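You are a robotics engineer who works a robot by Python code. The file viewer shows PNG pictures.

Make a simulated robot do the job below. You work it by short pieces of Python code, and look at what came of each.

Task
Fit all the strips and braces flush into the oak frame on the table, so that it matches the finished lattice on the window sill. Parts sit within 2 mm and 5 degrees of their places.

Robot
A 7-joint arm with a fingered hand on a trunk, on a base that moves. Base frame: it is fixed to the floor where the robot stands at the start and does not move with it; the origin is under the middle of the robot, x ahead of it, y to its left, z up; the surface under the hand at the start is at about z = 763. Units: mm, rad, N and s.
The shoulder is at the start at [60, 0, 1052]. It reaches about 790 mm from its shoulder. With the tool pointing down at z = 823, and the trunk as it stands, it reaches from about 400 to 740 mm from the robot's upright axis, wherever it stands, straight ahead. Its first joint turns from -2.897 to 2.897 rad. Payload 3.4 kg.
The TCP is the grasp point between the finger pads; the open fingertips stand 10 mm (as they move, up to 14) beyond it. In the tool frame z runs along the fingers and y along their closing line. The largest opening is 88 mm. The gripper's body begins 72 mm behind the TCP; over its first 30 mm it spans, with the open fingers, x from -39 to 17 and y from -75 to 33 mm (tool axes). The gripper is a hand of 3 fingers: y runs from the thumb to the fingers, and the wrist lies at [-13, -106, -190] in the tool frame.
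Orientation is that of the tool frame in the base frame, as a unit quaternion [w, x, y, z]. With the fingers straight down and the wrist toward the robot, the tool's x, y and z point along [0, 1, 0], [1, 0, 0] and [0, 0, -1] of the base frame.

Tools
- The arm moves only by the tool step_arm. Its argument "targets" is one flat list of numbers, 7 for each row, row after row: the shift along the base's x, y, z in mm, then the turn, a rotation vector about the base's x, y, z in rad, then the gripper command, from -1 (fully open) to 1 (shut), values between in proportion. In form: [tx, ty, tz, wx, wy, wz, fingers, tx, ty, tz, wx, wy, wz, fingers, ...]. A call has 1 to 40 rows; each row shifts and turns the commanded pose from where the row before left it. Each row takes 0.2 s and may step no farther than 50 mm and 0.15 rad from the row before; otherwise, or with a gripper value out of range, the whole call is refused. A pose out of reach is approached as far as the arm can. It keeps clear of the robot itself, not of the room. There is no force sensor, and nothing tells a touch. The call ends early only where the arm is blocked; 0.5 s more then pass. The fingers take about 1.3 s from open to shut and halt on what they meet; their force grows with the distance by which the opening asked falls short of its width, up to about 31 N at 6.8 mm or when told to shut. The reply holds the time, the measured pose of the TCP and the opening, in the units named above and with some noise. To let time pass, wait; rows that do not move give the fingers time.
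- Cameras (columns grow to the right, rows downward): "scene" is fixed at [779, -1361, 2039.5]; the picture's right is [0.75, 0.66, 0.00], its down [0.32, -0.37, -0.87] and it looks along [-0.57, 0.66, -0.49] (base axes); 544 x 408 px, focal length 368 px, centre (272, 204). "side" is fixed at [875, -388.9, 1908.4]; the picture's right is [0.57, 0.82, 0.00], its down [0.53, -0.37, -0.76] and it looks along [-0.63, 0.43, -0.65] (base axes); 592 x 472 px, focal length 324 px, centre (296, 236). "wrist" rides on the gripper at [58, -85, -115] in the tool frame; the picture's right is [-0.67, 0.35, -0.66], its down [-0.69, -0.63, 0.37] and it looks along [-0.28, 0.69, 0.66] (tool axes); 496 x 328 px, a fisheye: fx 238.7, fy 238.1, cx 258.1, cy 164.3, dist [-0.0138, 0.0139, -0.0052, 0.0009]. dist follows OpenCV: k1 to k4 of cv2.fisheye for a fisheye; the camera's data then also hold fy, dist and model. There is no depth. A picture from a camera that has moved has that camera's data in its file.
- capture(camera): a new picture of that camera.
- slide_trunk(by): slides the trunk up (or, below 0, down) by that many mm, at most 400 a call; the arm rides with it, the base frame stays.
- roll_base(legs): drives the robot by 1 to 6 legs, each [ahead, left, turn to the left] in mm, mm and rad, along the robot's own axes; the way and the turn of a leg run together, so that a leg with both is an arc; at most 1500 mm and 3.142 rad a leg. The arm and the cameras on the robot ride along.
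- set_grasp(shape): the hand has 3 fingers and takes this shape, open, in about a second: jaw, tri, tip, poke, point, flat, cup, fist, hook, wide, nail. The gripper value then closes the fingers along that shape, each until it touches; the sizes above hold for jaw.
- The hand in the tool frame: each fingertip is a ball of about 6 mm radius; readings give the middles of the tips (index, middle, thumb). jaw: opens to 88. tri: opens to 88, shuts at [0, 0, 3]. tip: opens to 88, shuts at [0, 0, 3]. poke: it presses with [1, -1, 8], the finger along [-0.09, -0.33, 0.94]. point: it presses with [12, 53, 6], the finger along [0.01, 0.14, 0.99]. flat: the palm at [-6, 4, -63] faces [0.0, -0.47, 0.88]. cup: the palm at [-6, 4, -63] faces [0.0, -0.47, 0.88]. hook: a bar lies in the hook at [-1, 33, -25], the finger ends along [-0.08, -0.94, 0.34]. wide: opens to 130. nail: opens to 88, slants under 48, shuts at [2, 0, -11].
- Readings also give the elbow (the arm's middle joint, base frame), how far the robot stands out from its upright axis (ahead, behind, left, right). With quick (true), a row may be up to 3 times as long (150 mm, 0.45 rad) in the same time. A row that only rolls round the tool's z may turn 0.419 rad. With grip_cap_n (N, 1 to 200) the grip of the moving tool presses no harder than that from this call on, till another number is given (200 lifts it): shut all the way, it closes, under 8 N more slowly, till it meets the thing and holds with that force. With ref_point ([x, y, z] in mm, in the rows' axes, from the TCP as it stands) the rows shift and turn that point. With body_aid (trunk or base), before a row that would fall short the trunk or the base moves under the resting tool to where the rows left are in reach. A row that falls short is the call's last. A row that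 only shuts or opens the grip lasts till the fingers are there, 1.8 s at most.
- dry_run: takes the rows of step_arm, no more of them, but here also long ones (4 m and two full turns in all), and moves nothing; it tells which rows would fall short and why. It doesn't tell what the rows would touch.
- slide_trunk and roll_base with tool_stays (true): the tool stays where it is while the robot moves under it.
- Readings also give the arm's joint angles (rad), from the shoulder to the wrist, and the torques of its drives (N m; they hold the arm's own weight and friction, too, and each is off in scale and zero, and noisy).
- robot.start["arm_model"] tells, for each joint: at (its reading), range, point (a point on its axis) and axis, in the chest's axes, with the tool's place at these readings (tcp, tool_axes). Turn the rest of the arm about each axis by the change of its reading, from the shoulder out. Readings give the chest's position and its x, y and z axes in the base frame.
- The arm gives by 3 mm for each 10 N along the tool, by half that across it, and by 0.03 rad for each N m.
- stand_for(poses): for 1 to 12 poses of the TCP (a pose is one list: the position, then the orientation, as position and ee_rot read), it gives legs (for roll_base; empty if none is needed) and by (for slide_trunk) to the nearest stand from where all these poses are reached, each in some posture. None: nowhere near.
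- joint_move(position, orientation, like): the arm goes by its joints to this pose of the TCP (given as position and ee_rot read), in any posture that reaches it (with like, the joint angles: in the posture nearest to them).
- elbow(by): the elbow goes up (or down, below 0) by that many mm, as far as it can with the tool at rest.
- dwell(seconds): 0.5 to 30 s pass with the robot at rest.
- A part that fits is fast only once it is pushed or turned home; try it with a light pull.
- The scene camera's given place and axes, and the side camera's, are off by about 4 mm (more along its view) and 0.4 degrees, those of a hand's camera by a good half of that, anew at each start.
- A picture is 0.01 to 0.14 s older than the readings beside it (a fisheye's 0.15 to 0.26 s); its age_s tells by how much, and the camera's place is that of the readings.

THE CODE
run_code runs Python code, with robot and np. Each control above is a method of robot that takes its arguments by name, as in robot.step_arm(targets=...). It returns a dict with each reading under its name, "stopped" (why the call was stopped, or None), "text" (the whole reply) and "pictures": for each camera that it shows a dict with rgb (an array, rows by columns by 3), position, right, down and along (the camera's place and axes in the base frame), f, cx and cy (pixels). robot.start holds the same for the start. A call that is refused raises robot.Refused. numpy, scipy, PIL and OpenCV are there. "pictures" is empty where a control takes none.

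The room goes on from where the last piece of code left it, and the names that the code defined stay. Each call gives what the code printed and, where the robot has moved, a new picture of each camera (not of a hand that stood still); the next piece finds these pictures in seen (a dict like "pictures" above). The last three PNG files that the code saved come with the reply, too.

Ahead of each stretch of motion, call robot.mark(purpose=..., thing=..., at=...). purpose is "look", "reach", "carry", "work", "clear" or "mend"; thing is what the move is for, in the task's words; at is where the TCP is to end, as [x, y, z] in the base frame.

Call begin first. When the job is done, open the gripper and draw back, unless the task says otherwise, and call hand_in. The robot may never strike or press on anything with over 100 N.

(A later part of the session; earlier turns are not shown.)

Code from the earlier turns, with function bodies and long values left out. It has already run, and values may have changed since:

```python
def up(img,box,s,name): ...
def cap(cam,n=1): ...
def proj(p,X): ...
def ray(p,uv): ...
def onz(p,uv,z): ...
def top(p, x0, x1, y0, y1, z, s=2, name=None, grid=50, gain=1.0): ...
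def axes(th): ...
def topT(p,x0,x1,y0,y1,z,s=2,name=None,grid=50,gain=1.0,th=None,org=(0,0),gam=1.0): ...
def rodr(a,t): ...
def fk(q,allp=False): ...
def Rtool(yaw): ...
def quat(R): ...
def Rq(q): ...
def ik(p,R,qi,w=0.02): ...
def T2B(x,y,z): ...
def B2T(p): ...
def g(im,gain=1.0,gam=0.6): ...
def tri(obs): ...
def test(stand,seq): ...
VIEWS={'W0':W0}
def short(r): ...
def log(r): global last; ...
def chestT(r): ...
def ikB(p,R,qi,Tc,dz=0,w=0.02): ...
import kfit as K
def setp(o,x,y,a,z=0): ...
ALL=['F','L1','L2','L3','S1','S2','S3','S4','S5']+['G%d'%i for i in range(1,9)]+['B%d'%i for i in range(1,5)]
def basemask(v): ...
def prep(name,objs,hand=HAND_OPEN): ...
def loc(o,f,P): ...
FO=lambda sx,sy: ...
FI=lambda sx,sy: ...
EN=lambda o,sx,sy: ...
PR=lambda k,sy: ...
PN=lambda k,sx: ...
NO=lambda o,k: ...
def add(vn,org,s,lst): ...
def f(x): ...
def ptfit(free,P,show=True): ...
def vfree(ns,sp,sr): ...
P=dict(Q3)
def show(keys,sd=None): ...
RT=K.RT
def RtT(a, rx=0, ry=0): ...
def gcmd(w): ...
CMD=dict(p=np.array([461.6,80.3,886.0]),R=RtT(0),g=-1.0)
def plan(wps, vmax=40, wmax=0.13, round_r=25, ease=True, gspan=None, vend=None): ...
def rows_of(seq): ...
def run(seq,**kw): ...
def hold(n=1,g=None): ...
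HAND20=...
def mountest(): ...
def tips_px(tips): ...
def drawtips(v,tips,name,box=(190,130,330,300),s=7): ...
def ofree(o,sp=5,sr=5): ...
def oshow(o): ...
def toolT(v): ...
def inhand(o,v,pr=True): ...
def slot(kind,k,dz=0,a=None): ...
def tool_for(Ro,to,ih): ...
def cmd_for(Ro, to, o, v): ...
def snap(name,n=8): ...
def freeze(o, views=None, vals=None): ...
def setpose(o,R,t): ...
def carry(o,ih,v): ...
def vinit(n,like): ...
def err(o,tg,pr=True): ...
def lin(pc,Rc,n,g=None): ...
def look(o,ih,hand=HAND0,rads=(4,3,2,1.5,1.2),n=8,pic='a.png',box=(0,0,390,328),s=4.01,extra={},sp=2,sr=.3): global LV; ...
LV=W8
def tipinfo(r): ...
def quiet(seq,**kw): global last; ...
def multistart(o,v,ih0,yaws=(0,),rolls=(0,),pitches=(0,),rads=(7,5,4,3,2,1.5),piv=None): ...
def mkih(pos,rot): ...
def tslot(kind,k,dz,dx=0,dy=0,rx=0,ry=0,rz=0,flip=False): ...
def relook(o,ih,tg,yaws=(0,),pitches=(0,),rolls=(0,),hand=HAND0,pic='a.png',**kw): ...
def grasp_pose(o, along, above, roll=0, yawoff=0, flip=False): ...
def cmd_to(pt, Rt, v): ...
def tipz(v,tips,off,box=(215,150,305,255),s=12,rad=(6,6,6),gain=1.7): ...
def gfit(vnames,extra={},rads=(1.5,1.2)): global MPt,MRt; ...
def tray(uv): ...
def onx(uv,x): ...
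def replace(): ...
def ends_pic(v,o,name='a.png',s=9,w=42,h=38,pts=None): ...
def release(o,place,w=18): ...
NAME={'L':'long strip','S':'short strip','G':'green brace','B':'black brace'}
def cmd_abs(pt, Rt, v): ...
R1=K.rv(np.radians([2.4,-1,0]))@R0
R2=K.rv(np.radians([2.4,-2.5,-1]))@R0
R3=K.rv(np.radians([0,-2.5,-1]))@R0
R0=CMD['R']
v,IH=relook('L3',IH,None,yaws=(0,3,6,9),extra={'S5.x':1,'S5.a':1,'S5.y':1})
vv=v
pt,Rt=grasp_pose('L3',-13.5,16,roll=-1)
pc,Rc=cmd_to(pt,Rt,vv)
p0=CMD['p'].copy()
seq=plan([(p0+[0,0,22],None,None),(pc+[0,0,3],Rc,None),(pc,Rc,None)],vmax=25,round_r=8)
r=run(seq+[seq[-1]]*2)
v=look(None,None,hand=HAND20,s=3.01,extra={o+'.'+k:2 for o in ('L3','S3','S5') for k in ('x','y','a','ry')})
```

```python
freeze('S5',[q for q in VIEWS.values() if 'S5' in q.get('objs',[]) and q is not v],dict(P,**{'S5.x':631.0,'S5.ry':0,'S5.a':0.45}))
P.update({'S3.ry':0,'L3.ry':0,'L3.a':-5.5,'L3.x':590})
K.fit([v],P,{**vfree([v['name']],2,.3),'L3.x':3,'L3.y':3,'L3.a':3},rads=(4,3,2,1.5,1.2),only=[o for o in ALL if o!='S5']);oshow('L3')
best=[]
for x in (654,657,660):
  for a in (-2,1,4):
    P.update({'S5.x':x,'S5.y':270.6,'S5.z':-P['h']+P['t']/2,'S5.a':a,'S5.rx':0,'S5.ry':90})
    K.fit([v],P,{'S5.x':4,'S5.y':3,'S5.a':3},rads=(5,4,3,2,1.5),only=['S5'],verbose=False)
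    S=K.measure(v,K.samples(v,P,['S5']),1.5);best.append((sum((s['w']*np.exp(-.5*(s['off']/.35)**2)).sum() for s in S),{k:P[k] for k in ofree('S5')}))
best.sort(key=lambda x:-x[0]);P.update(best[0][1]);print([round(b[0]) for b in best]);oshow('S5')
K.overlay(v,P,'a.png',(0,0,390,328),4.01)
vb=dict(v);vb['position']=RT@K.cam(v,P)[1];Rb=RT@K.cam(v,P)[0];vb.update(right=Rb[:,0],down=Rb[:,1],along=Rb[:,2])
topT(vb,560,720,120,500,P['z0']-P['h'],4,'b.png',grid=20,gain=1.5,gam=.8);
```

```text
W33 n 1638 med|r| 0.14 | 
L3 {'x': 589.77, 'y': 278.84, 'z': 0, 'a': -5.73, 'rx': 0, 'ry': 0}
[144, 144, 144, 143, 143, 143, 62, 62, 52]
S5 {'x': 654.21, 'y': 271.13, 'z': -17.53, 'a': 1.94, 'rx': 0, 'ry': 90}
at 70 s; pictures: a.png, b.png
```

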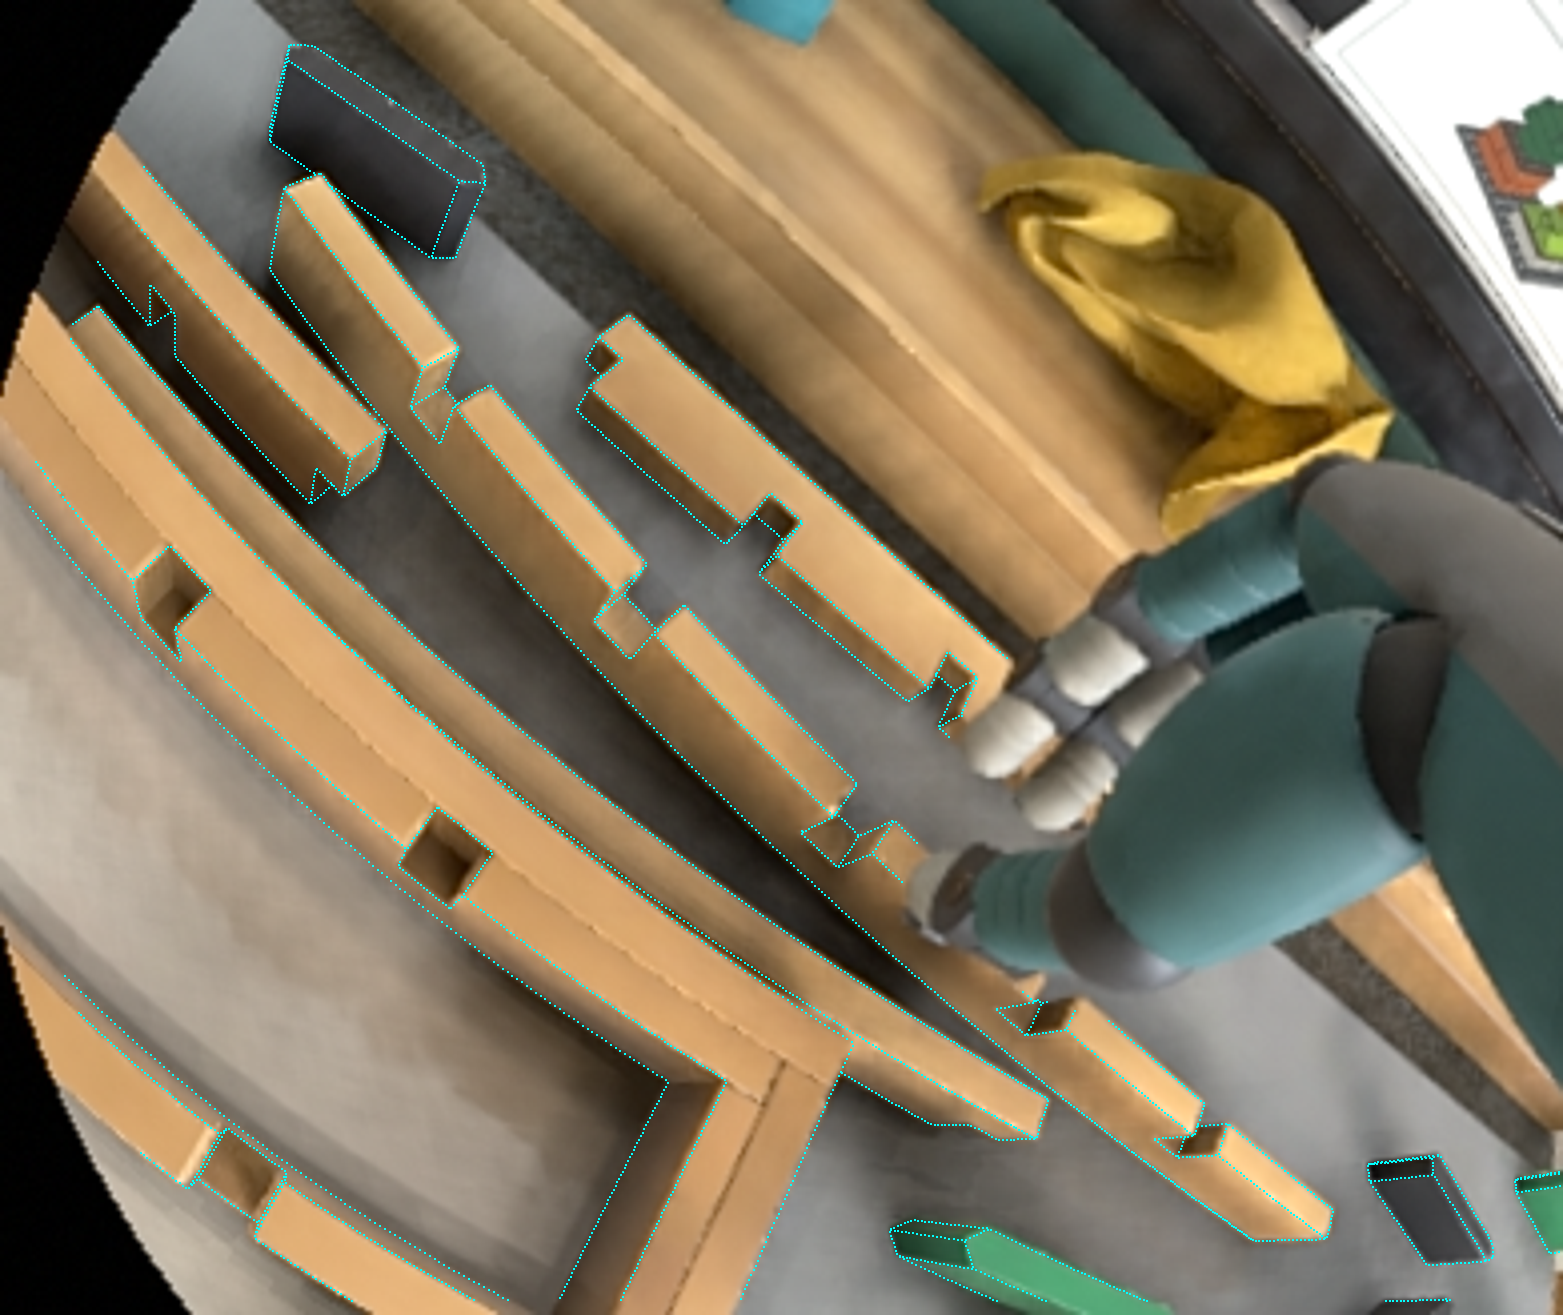

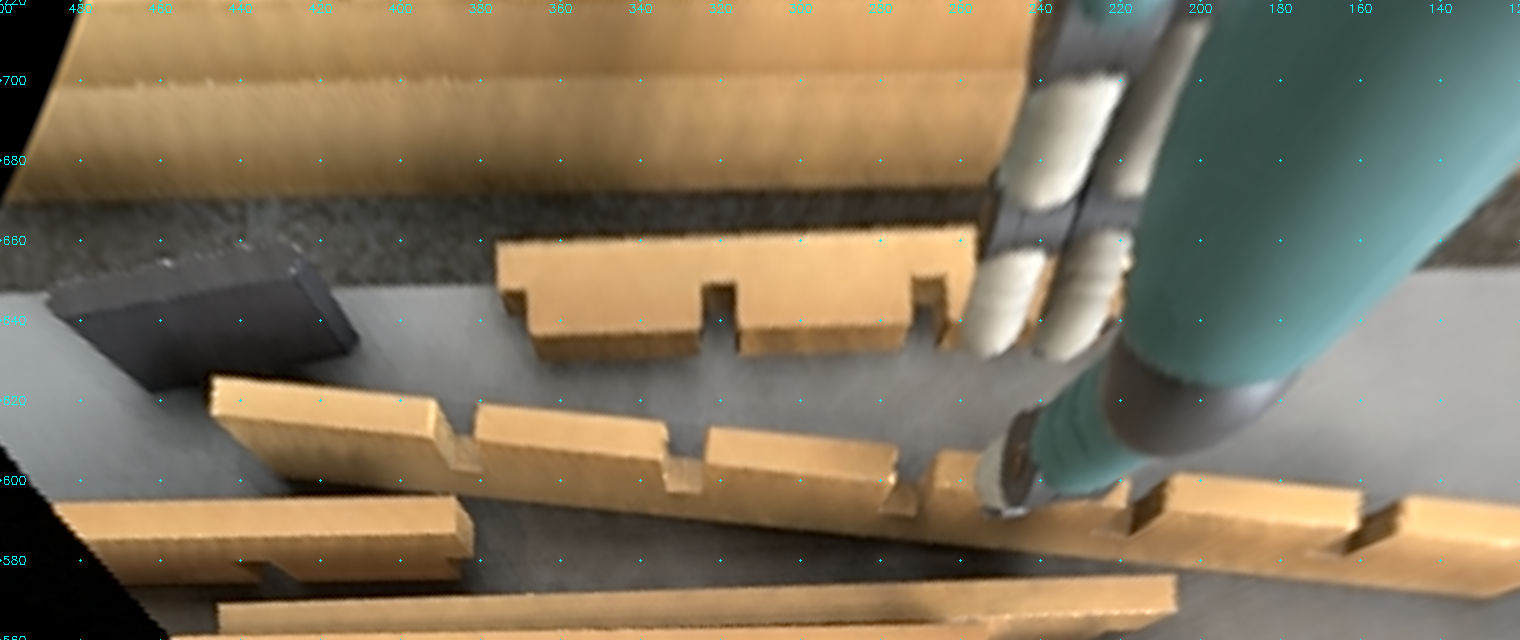

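```python
pt,Rt=grasp_pose('L3',17.5,-4,roll=0.5)
pt=pt+[1.3,0,0]
pc,Rc=cmd_to(pt,Rt,v)
seq=plan([(pc+[0,0,16],Rc,None),(pc,Rc,None)],vmax=12,round_r=5);r=run(seq+[seq[-1]])
v=look(None,None,hand=HAND20,pic=None,extra={o+'.'+k:2 for o in ('L3','S3') for k in ('x','y','a','ry')});print(toolT(v)[1],pt)
for o in ('L3','S3'): oshow(o)
r=quiet(hold(1,1.0)+hold(3,1.0),grip_cap_n=10)
IH=mkih([0,-17.5,5],[0,3,0])
v,IH=relook('L3',IH,None,yaws=(-2,0,2));oshow('L3')
```

```text
t 72.2 T [591.2 293.5 793.5] rot deg [-0.21  0.29 -5.66] w 14.7 stopped None
  q [-0.035, 0.656, 0.674, 1.592, -1.098, 0.609, 1.066] tau [0.96, -10.3, 2.66, -4.44, -0.18, -0.24, 0.13] chest [-71.2, 201.1, 921.4]
  read-cmd [-0.7 -1.2 -2.1] [-0.25  0.02 -0.05] rows 8
W34 n 1726 med|r| 0.14 | 
W34 [ 1.03  0.58  1.67 -0.08  0.09  0.03]
[592.421 295.155 795.506] [592.813 296.257 795.888]
L3 {'x': 589.81, 'y': 278.68, 'z': 0, 'a': -5.72, 'rx': 0, 'ry': 0.06}
S3 {'x': 559.36, 'y': 325.85, 'z': 0, 'a': 1.75, 'rx': 0.0, 'ry': -1.57}
t 73.9 w 0.4 [[5.5, 5.8, 4.1], [-8.5, 7.6, 4.1], [0.1, -8.9, 2.4]] yaw 7.3 sep 15.3 thumb along 3.6
W35 n 1784 med|r| 0.13 | 
W35 [ 0.31  0.14  0.13 -0.06  0.02  0.02]
scores [396, 396, 396]
W35 n 1783 med|r| 0.13 | 
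L3 in hand: pos [  0.92 -15.92   5.64] rot [-0.03  4.83  1.  ]
L3 {'x': 591.23, 'y': 278.85, 'z': 0.02, 'a': -4.74, 'rx': -0.01, 'ry': 5.09}
at 74 s; pictures: scene, wrist, side, a.png
```

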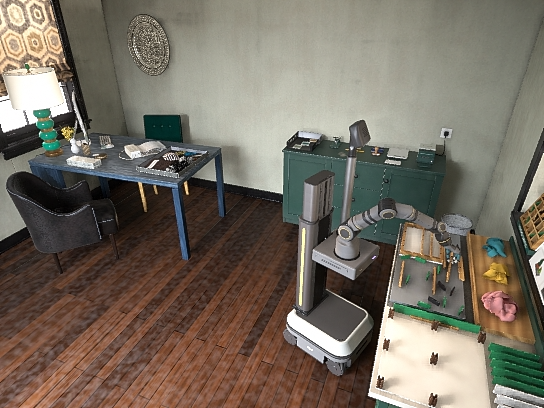

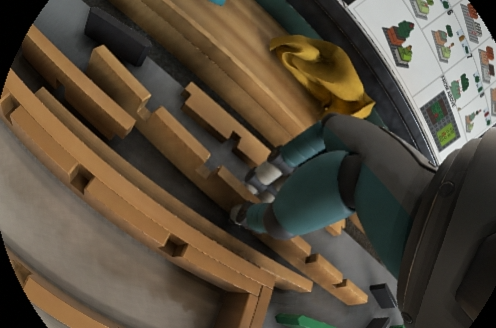

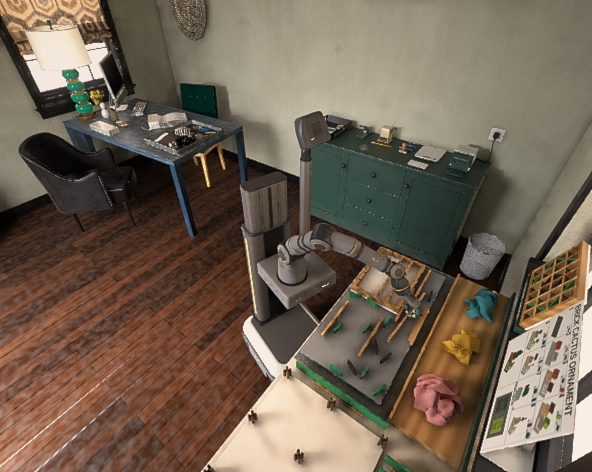

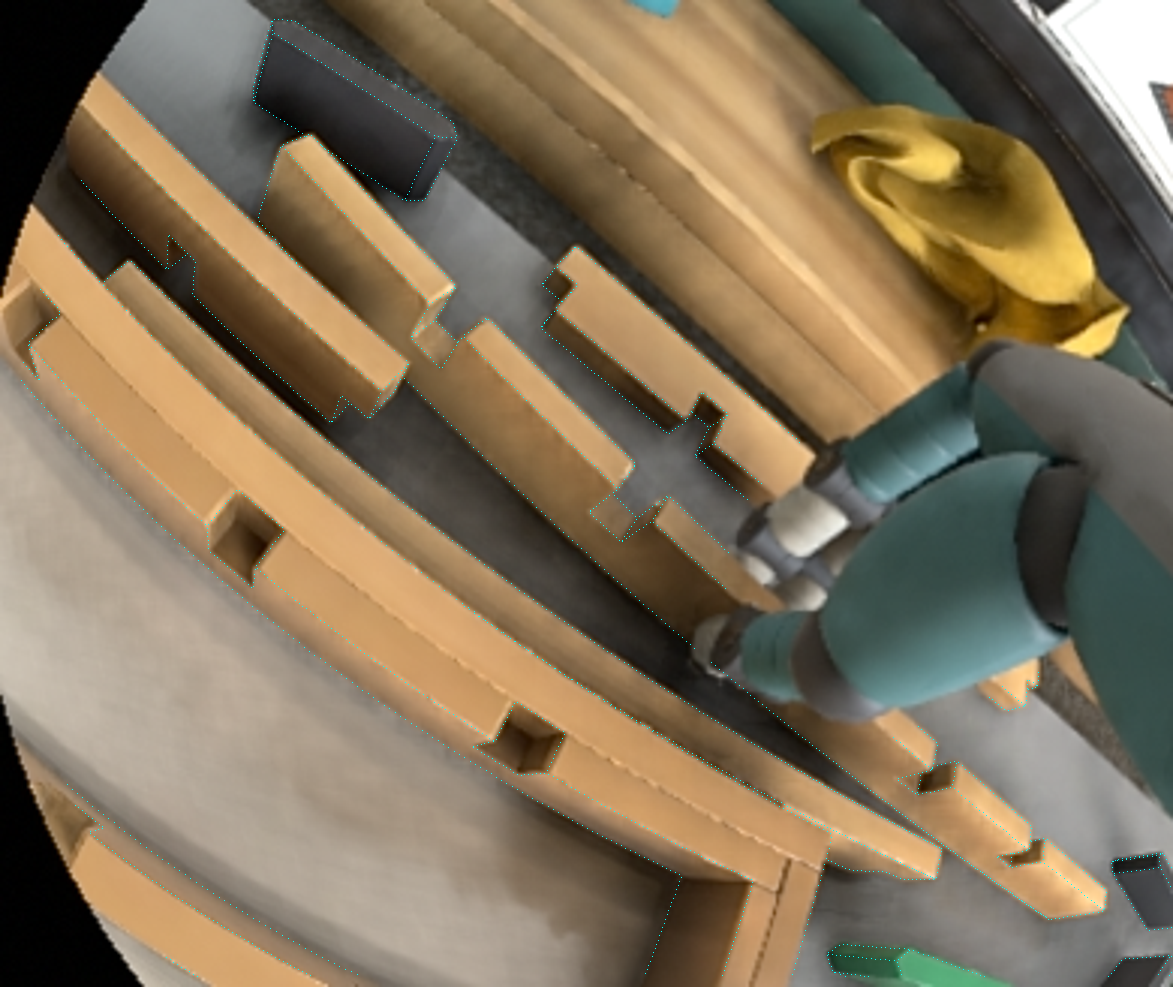

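```python
P['S3.ry']=0
pc,Rc=cmd_for(*slot('L',-1,P['h']+12),'L3',v)
p0=CMD['p'].copy()
seq=plan([(p0+[0,0,40],None,None),(p0+[-5,3,66],None,None),([pc[0]+20,pc[1]-15,858],Rc,None),(pc,Rc,None)],vmax=30,round_r=15)
robot.mark(purpose='carry',thing='third long strip',at=[float(x) for x in T2B(pc[0],pc[1],pc[2]-34)])
r=run(seq+[seq[-1]]*3);tipinfo(r)
v,IH=relook('L3',IH,slot('L',-1),yaws=(-3,0,3),pitches=(0,3))
```

```text
t 77.2 T [390.6 441.1 836.8] rot deg [ 1.38 -4.54  0.  ] w 0.3 stopped None
  q [-0.265, 0.103, 0.901, 2.159, -1.091, 0.675, 1.628] tau [1.1, -4.02, 1.16, -4.86, -0.16, 0.05, 0.04] chest [-71.7, 201.2, 921.4]
  read-cmd [ 1.3 -0.1 -0.4] [-0.3  -0.   -0.06] rows 16
t 77.2 w 0.3 [[5.5, 5.8, 4.1], [-9.1, 6.7, 4.0], [0.1, -8.9, 2.4]] yaw 3.5 sep 15.0 thumb along 2.8
W36 n 2105 med|r| 0.15 | 
W36 [-0.67 -0.43 -0.52 -0.09  0.03  0.01]
scores [359, 359, 359, 359, 359, 298]
W36 n 2105 med|r| 0.15 | 
L3 in hand: pos [  0.98 -15.99   5.33] rot [0.79 5.28 1.06]
L3 err [ 0.83 -1.06 33.38] rot [0.78 0.38 0.18] bottom ends + [ 0.2  -0.79 35.46] - [ 1.17 -0.76 31.31]
at 77 s; pictures: scene, wrist, side, a.png
```

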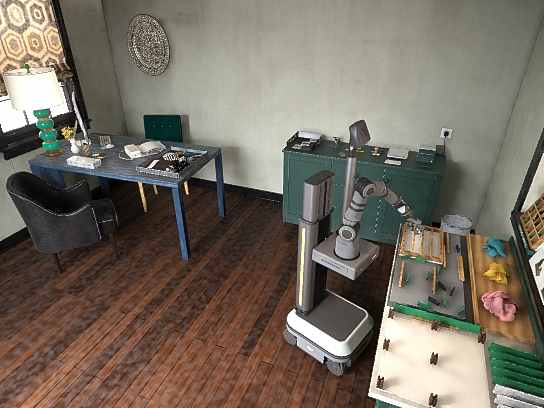

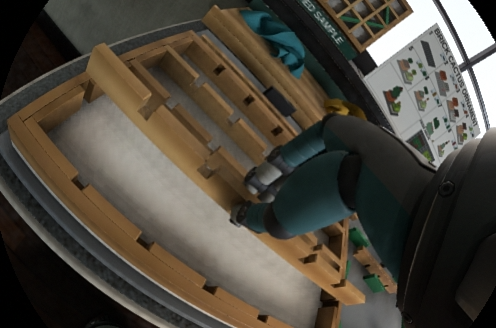

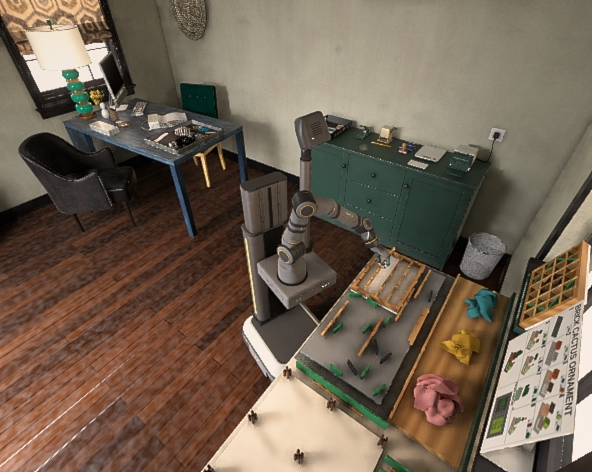

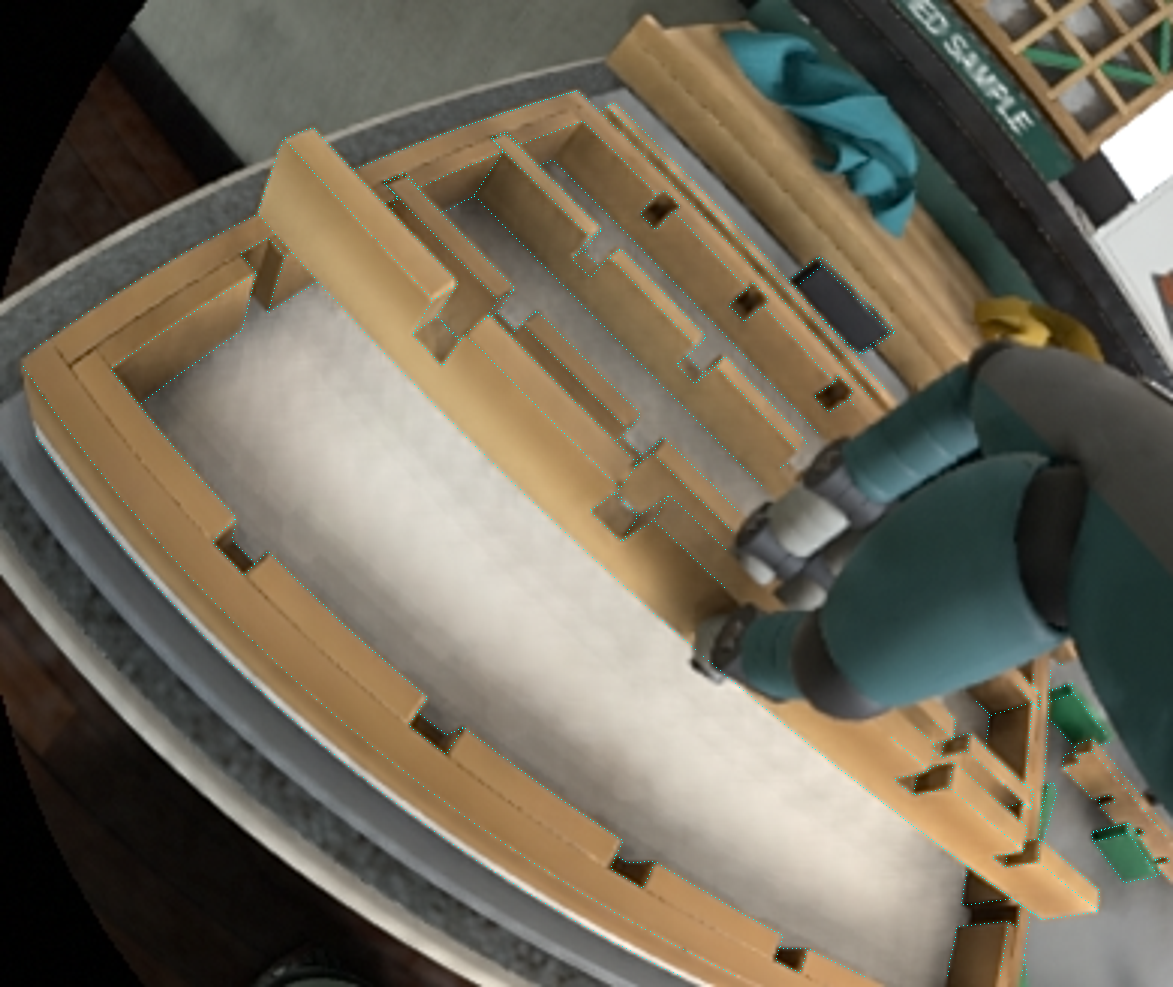

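```python
def mv(o,tg,n,wait=2,**kw):
    pc,Rc=cmd_for(*tg,o,LV);seq=lin(pc,Rc,n);return run(seq+[seq[-1]]*wait,**kw)
def rl(o,tg,**kw):
    global IH,v
    v,IH=relook(o,IH,tg,**{'pic':None,**kw});return err(o,tg,False)
h=P['h']
mv('L3',tslot('L',-1,h+2.3,rx=-0.5,dy=0.0),3)
d,e,ends=rl('L3',slot('L',-1),pitches=(-1.5,0,1.5))
if abs(ends[0][0])<1.3:
    if abs(ends[1][0])>0.9:
        mv('L3',tslot('L',-1,19.7,rx=-1.1,dy=0.55),2)
        d,e,ends=rl('L3',slot('L',-1),pitches=(-1.5,0,1.5))
    if abs(ends[1][0])<1.1:
        mv('L3',tslot('L',-1,13,dy=0.1),3,1)
        d,e,ends=rl('L3',slot('L',-1),pitches=(-2,0,2))
        if max(ends[0][2],ends[1][2])<18:
            mv('L3',tslot('L',-1,-1.5),4)
            d,e,ends=rl('L3',slot('L',-1),pitches=(-1,0,1),pic='a.png')
```

```text
t 78.3 T [388.6 442.8 826.7] rot deg [ 0.74 -5.22  0.16] w 0.3 stopped None
  q [-0.237, 0.157, 0.955, 2.168, -1.187, 0.716, 1.71] tau [1.24, -4.11, 1.72, -4.03, -0.42, 0.15, 0.14] chest [-72.0, 202.0, 922.4]
  read-cmd [ 0.   0.7 -0.6] [ 0.16 -0.04  0.25] rows 5
W37 n 2078 med|r| 0.15 | 
W37 [ 0.23 -0.23  0.38  0.02  0.06  0.05]
scores [368, 368, 368]
W37 n 2077 med|r| 0.15 | 
L3 in hand: pos [  0.94 -15.94   5.34] rot [0.75 5.17 1.06]
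L3 err [-0.51  0.67 24.85] rot [-0.04  0.01  0.15] bottom ends + [-0.92  0.65 24.74] - [-0.11  0.65 24.95]
t 79.4 T [390.  442.1 814.6] rot deg [ 0.58 -5.25 -0.32] w 0.3 stopped None
  q [-0.264, 0.201, 0.935, 2.175, -1.258, 0.731, 1.78] tau [0.37, -4.52, 1.03, -4.52, -0.38, 0.25, 0.11] chest [-72.0, 202.1, 922.3]
  read-cmd [ 0.9  0.5 -0.8] [-0.02 -0.01 -0.08] rows 4
W38 n 1960 med|r| 0.18 | 
W38 [-0.13 -0.99  0.12  0.04  0.03  0.41]
scores [370, 370, 370]
W38 n 1962 med|r| 0.18 | 
L3 in hand: pos [  0.88 -16.12   5.21] rot [1.22 5.   0.94]
L3 err [-0.02  0.65 13.78] rot [ 0.31 -0.18  0.04] bottom ends + [-0.05  0.76 14.59] - [ 0.16  0.77 12.97]
t 80.6 T [388.6 440.8 801.3] rot deg [ 0.28 -4.88 -0.34] w 0.3 stopped None
  q [-0.291, 0.251, 0.913, 2.18, -1.325, 0.745, 1.836] tau [0.63, -3.66, 1.52, -1.84, 0.19, -0.05, 0.08] chest [-72.2, 201.8, 922.5]
  read-cmd [-0.5 -0.1  1.2] [ 0.11  0.26 -0.08] rows 6
W39 n 1877 med|r| 0.17 | 
W39 [ 0.26  0.06 -0.63 -0.14  0.02 -0.05]
scores [267, 267, 267]
W39 n 1874 med|r| 0.17 | 
L3 in hand: pos [  1.05 -16.03   5.7 ] rot [1.1  4.82 1.15]
L3 err [-0.01  0.19 -0.58] rot [-0.21  0.13 -0.18] bottom ends + [ 0.41  0.11 -1.13] - [-0.54  0.12 -0.03]
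at 81 s; pictures: scene, wrist, side, a.png
```

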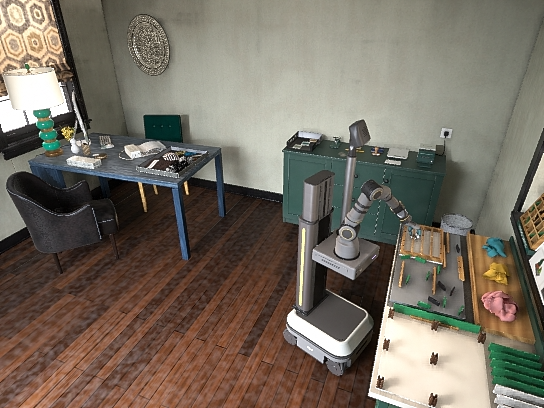

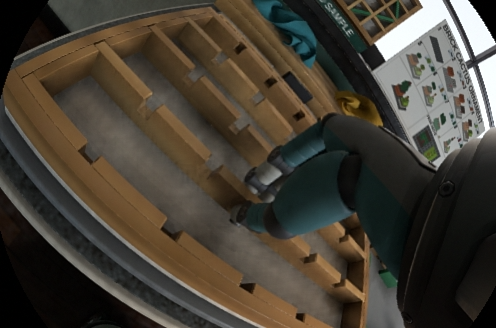

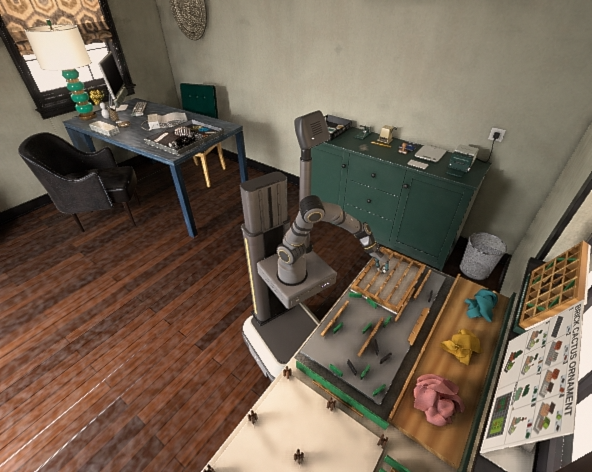

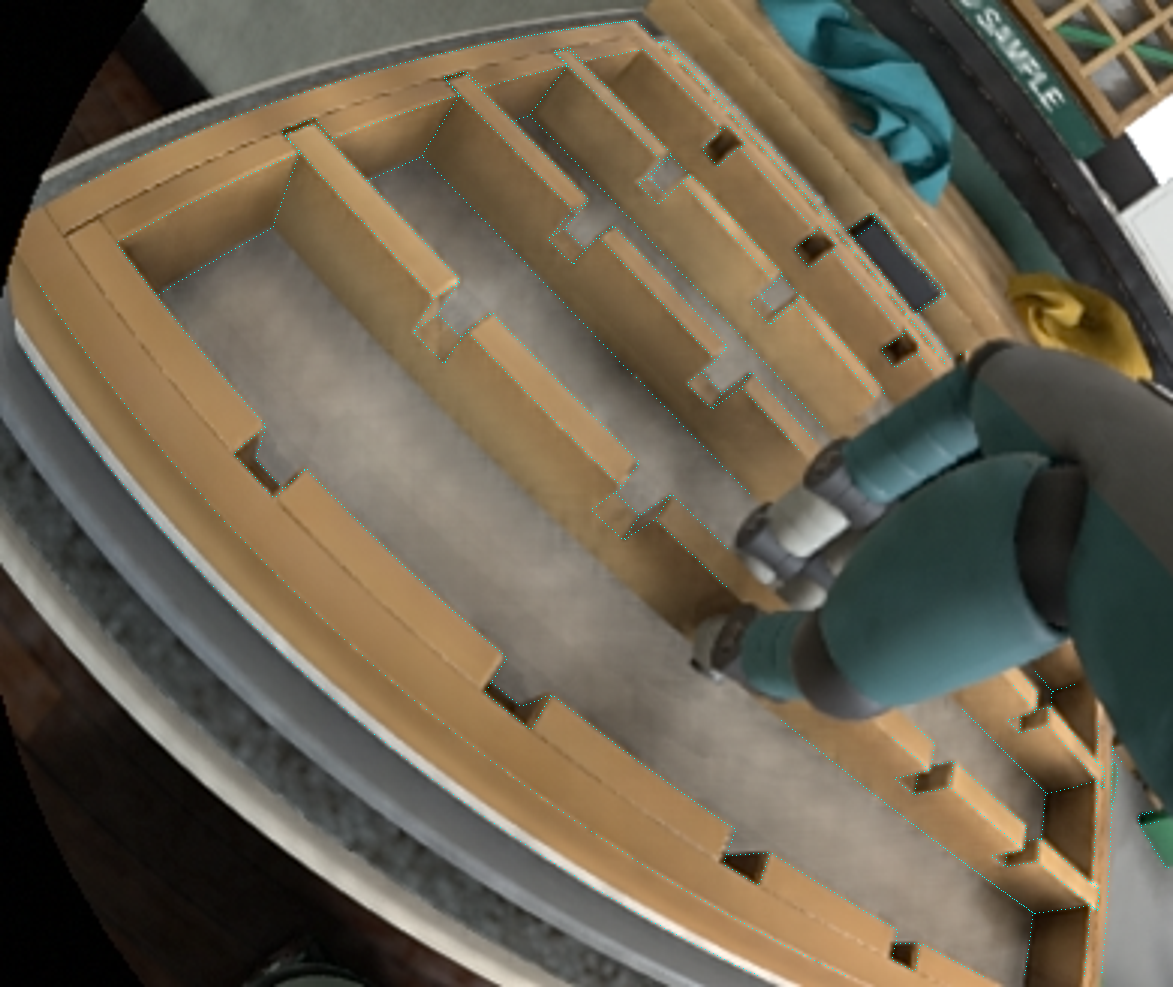

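```python
def handpts(w):
    # spheres (centre in the tool frame, radius) along the last two links of each finger
    s=w/2+6;out=[]
    th=[np.array([0.3,-s,1.8]),np.array([0,-s-9.7-(20-w)*0.2,-14]),np.array([0,-s-22-(20-w)*0.4,-38])]
    ix=[np.array([5.2,s,3.]),np.array([6,s+5.5+(20-w)*0.15,-10.5]),np.array([8,s+12+(20-w)*0.3,-33])]
    md=[np.array([-9,s,3.3]),np.array([-9.5,s+5.5+(20-w)*0.15,-10.5]),np.array([-11,s+12+(20-w)*0.3,-33])]
    for nm,ch,rs in (('thumb',th,(6.6,7.2,9)),('index',ix,(6,6.8,7.5)),('middle',md,(6,6.8,7.5))):
        for i in range(2):
            for u in np.linspace(0,1,7): out.append((nm,ch[i]+(ch[i+1]-ch[i])*u,rs[i]+(rs[i+1]-rs[i])*u))
    return out
def sdist(o,X):
    R,t=K.pose(o,P);Xl=(X-t)@R;E,C=K.geoc(o[0],P);best=np.full(len(X),1e9)
    for H in C:
        if o[0] in 'GB':
            L=P['LB']/2;b=P['tb']/2;q=np.abs(Xl[:,:2]);a=np.array([b,L-P['cb']]);c=np.array([0,L])
            def seg(p,a,b): u=np.clip(((p-a)@(b-a))/((b-a)@(b-a)),0,1);return np.linalg.norm(p-a-u[:,None]*(b-a),axis=1)
            d2=np.minimum(seg(q,np.array([b,0.]),a),seg(q,a,c));ins=((Xl@H[:6,:3].T-H[:6,3]).max(1)<0);d2=np.where(ins,0,d2)
            dz=np.maximum(np.maximum(Xl[:,2],-P['hb']-Xl[:,2]),0);d=np.hypot(d2,dz)
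        else:
            hi=H[[0,2,4],3];lo=-H[[1,3,5],3];d=np.linalg.norm(np.maximum(np.maximum(lo-Xl,Xl-hi),0),axis=1)
        best=np.minimum(best,d)
    return best
def clear(pt,Rt,w,objs=None,sweep=(0,4,8,14),top=3):
    hp=handpts(w);C=np.array([c for n,c,r in hp])@Rt.T+pt;rr=np.array([r for n,c,r in hp]);res=[]
    for o in objs or ALL:
        best=(1e9,'')
        for dz in sweep:
            d=sdist(o,C+[0,0,dz])-rr;i=d.argmin()
            if d[i]<best[0]:best=(d[i],hp[i][0])
        res.append((round(float(best[0]),1),o,best[1]))
    res.sort();return res[:top]
def gp(o,along,depth=4.5,roll=0,bias=0,yawoff=0,flip=False):
    pt,Rt=grasp_pose(o,along,-depth,roll,yawoff,flip);a=np.radians(P[o+'.a']+(180 if flip else 0))
    return pt+bias*np.array([np.cos(a),np.sin(a),0]),Rt
vfree_=VIEWS['W38']
release('L3',lambda:slot('L',-1,-0.4),17)
for o,opts in {'S1':[(-19,4.5,0,0)],'S2':[(-19,4.5,0,0),(-28,4.5,0,-2),(24,4.5,0,1.5)],'S4':[(-19,4.5,0,1.5),(-19,3.5,8,1.5)],'S3':[(-74,4.5,0,0)]}.items():
    for op in opts: print(o,op,clear(*gp(o,*op),16))
pt,Rt=gp('S1',-19,-18)
pc,Rc=cmd_to(pt,Rt,vfree_);p0=CMD['p'].copy()
seq=plan([(p0+[0,0,25],None,None),(p0+[0,-15,48],None,None),(pc+[8,25,28],Rc,None),(pc,Rc,None)],vmax=42,round_r=18)
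print(robot.dry_run(targets=rows_of(seq+lin(pc-[0,0,24],Rc,1)[-1:]))['text'])
```

```text
t 81.8 w 18.6 [[5.0, 15.1, 2.8], [-10.5, 14.9, 3.8], [0.3, -16.3, 1.4]] yaw -0.7 sep 31.3 thumb along 2.6
S1 (-19, 4.5, 0, 0) [(3.4, 'S1', 'thumb'), (4.3, 'G5', 'middle'), (91.5, 'G4', 'index')]
S2 (-19, 4.5, 0, 0) [(-4.6, 'B3', 'index'), (3.4, 'S2', 'thumb'), (14.7, 'G4', 'thumb')]
S2 (-28, 4.5, 0, -2) [(1.8, 'B3', 'index'), (2.0, 'S2', 'index'), (21.4, 'G4', 'thumb')]
S2 (24, 4.5, 0, 1.5) [(1.5, 'G4', 'thumb'), (1.9, 'S2', 'thumb'), (13.6, 'B3', 'middle')]
S4 (-19, 4.5, 0, 1.5) [(-1.9, 'F', 'thumb'), (1.9, 'S4', 'thumb'), (16.7, 'B1', 'index')]
S4 (-19, 3.5, 8, 1.5) [(2.0, 'F', 'thumb'), (2.0, 'S4', 'thumb'), (14.4, 'B1', 'index')]
S3 (-74, 4.5, 0, 0) [(3.4, 'S3', 'thumb'), (8.8, 'F', 'thumb'), (14.4, 'G3', 'thumb')]
every row is in reach
fingertips at the last pose, as now bent (base frame): [[333.0, 185.0, 789.0], [338.0, 171.0, 789.0], [306.0, 171.0, 790.0]]
at 82 s; pictures: scene, wrist, side
```

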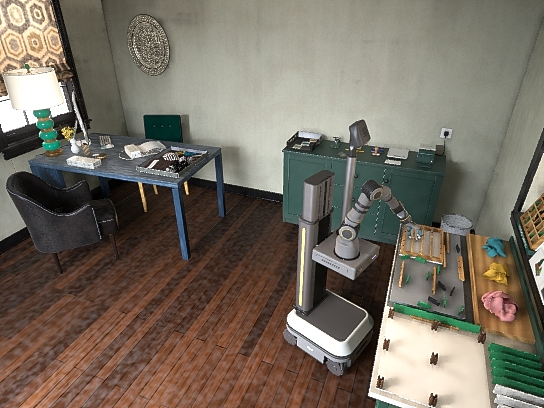

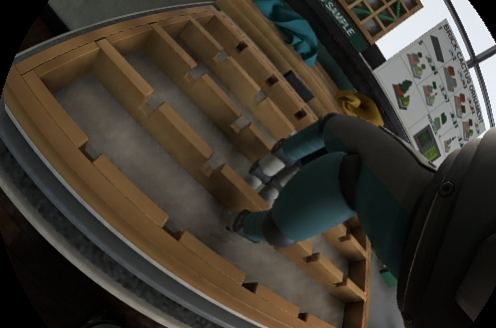

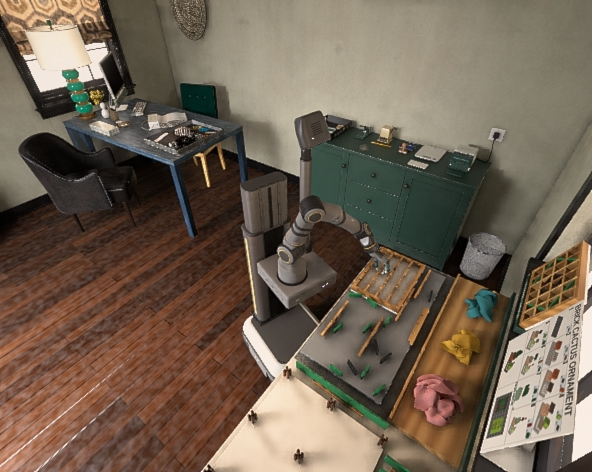

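```python
def goto_hover(o,op,vref,lift=45,hov=20,vmax=42,g=None,thing=None,wmax=0.13):
    pt,Rt=gp(o,*op);pc,Rc=cmd_to(pt+[0,0,hov+op[1]],Rt,vref);p0=CMD['p'].copy()
    d=pc-p0;d[2]=0;L=np.linalg.norm(d);u=d/L;zt=max(p0[2]+lift,pc[2]+18)
    a=p0+u*min(15,L/4);a[2]=zt;b=pc-u*min(25,L/3);b[2]=zt
    seq=plan([(p0+[0,0,22],None,None),(a,None,None),(b,Rc,g),(pc,Rc,None)],vmax=vmax,round_r=15,wmax=wmax)
    t=robot.dry_run(targets=rows_of(seq+[(pc-[0,0,hov+op[1]],Rc,seq[-1][2])]))['text']
    if not t.startswith('every'): print(t);raise Exception('reach')
    robot.mark(purpose='reach',thing=thing or NAME[o[0]],at=[float(x) for x in T2B(*(pc-[0,0,hov+op[1]]))])
    r=run(seq+[seq[-1]]*2);tipinfo(r)
def hover_look(o,near=(),pic='a.png'):
    global v
    v=look(None,None,hand=HAND20,s=3.01,pic=pic,extra={q+'.'+k:1.5 for q in (o,)+tuple(near) for k in 'xya'})
    for q in (o,)+tuple(near): oshow(q)
def wnow():
    a,b,c=np.array(last['fingertips']);return (a[1]+b[1])/2-c[1]-12
def descend_grip(o,op,cap=10,check=True,near=(),yaws=(-2,0,2)):
    global v,IH
    pt,Rt=gp(o,*op);print('clearance',clear(pt,Rt,wnow()))
    pc,Rc=cmd_to(pt,Rt,LV)
    seq=plan([(pc+[0,0,14],Rc,None),(pc,Rc,None)],vmax=12,round_r=5);r=run(seq)
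    r=quiet(hold(1,1.0)+hold(2,1.0),grip_cap_n=cap)
    R,t=K.pose(o,P);fl=len(op)>5 and op[5]
    if fl: P[o+'.a']+=180 if P[o+'.a']<0 else -180
    IH=mkih([0,-op[0],op[1]+1],[0,4,0])
    v,IH=relook(o,IH,None,yaws=yaws);oshow(o)
op=(-19,4.5,0,-0.8)
goto_hover('S1',op,vfree_)
hover_look('S1',('G5',),pic=None)
descend_grip('S1',op)
```

```text
t 85.5 T [360.   67.7 816.5] rot deg [-0.29 -0.21  0.8 ] w 17.4 stopped None
  q [-0.897, -0.401, -1.089, 2.456, -0.042, 0.318, -0.559] tau [0.22, 1.0, 2.7, -4.06, 0.24, -0.33, 0.12] chest [-71.6, 200.4, 921.7]
  read-cmd [ 1.6  0.3 -2.5] [-0.17 -0.13  0.17] rows 15
t 85.5 w 17.4 [[4.9, 14.3, 4.5], [-8.6, 15.5, 3.5], [0.2, -14.1, 1.6]] yaw 5.1 sep 28.7 thumb along 4.6
W40 n 1120 med|r| 0.12 | 
W40 [ 0.32 -0.22 -0.45  0.1   0.06  0.02]
S1 {'x': 359.13, 'y': 86.8, 'z': 0, 'a': 0.9, 'rx': 0.0, 'ry': 0.0}
G5 {'x': 392.42, 'y': 55.68, 'z': 0, 'a': -7.5, 'rx': 0.0, 'ry': 0.0}
clearance [(3.7, 'S1', 'middle'), (4.4, 'G5', 'middle'), (92.1, 'G4', 'index')]
t 87.1 T [357.7  68.7 796.1] rot deg [-0.29 -0.21  0.8 ] w 17.4 stopped None
  q [-1.021, -0.382, -1.23, 2.487, -0.017, 0.236, -0.606] tau [0.47, 0.47, 2.04, -4.08, 0.15, -0.27, 0.04] chest [-71.5, 200.4, 921.7]
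  read-cmd [-0.1  0.7 -0.6] [-0.28 -0.24 -0.08] rows 5
t 88.6 w 2.7 [[6.2, 6.0, 3.7], [-9.6, 8.4, 2.9], [-0.5, -8.6, 2.8]] yaw 8.6 sep 15.4 thumb along 3.6
W41 n 799 med|r| 0.15 | 
W41 [ 0.54 -2.02  0.79  0.07  0.09  0.03]
scores [280, 201, 201]
W41 n 1001 med|r| 0.11 | 
S1 in hand: pos [-0.47 18.45  3.61] rot [-0.02  4.5   2.57]
S1 {'x': 357.52, 'y': 87.0, 'z': 0.37, 'a': 3.24, 'rx': -0.03, 'ry': 4.46}
at 89 s; pictures: scene, wrist, side, a.png
```

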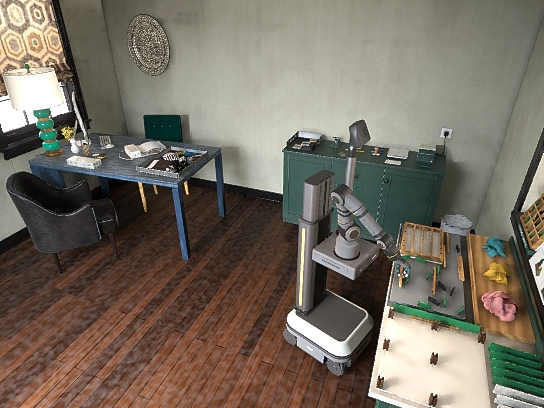

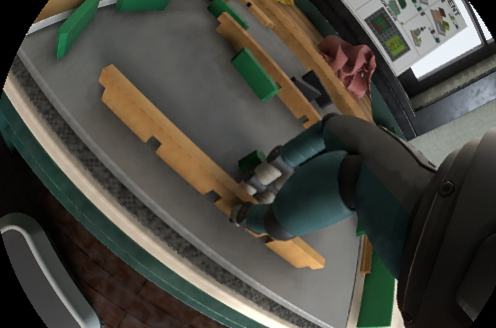

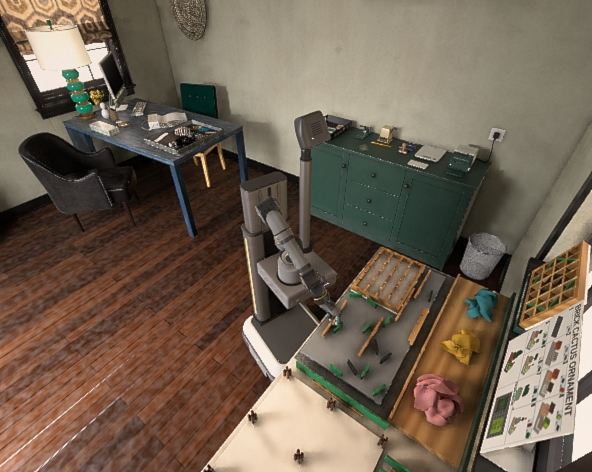

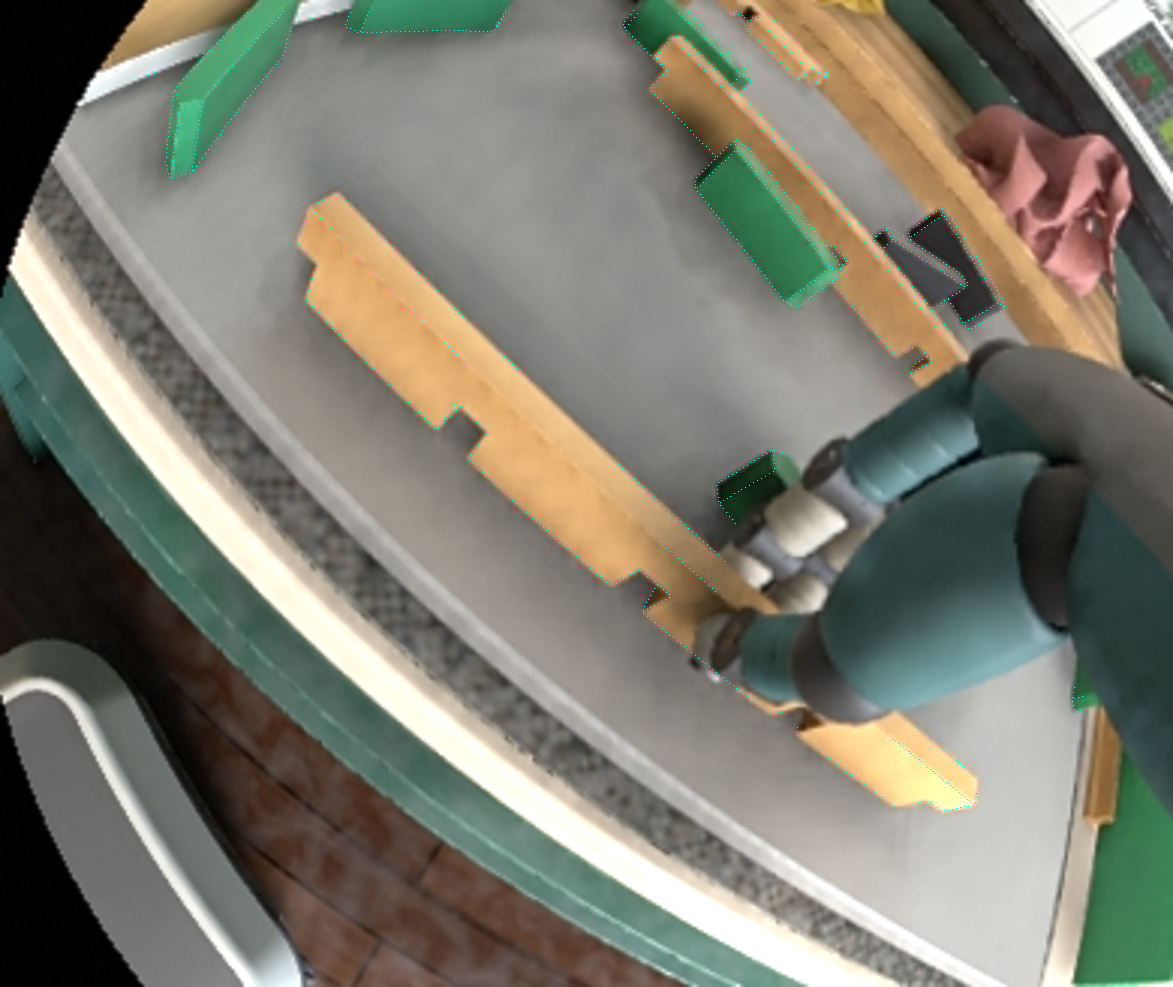

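```python
def carry_to(o,tg,zt=858,vmax=36,wmax=0.14,thing=None,drop=30):
    pc,Rc=cmd_for(*tg,o,LV);p0=CMD['p'].copy()
    d=pc-p0;d[2]=0;L=np.linalg.norm(d);u=d/L
    a=p0+u*min(8,L/4);a[2]=zt;b=pc-u*min(18,L/3);b[2]=zt-3
    seq=plan([(p0+[0,0,36],None,None),(a,None,None),(b,Rc,None),(pc,Rc,None)],vmax=vmax,round_r=14,wmax=wmax)
    t=robot.dry_run(targets=rows_of(seq+[(pc-[0,0,drop],Rc,seq[-1][2])]))['text']
    if not t.startswith('every'): print(t);raise Exception('reach')
    robot.mark(purpose='carry',thing=thing or NAME[o[0]],at=[float(x) for x in T2B(pc[0],pc[1],pc[2]-drop)])
    r=run(seq+[seq[-1]]*3);tipinfo(r)
carry_to('S1',slot('S',2,h+8))
d,e,ends=rl('S1',slot('S',2),yaws=(-3,0,3),pitches=(0,-2),pic='a.png')
```

```text
t 94.1 T [456.2 529.  834.5] rot deg [ 4.22 -1.97 88.53] w 3.1 stopped None
  q [-1.152, 0.635, -0.508, 1.443, 1.127, 1.066, -1.649] tau [0.7, -10.86, -0.99, -4.18, 0.42, 0.08, 0.03] chest [-72.0, 202.2, 921.5]
  read-cmd [0.2 3.4 0.6] [-0.13  0.05  0.02] rows 20
t 94.1 w 3.1 [[6.2, 5.1, 4.3], [-9.6, 8.4, 2.9], [-1.5, -10.5, 1.7]] yaw 11.8 sep 16.8 thumb along 3.7
W42 n 1277 med|r| 0.22 | 
W42 [-1.5  -2.34 -0.86 -0.22 -0.2  -0.1 ]
scores [309, 309, 204, 203, 58, 53]
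W42 n 1515 med|r| 0.17 | 
S1 in hand: pos [-2.48 17.99  3.44] rot [-1.3   4.31  7.24]
S1 err [-2.67  0.23 28.38] rot [-1.42  0.34  4.69] bottom ends + [-11.14  -0.68  25.88] - [ 5.59  0.06 30.88]
at 94 s; pictures: scene, wrist, side, a.png
```

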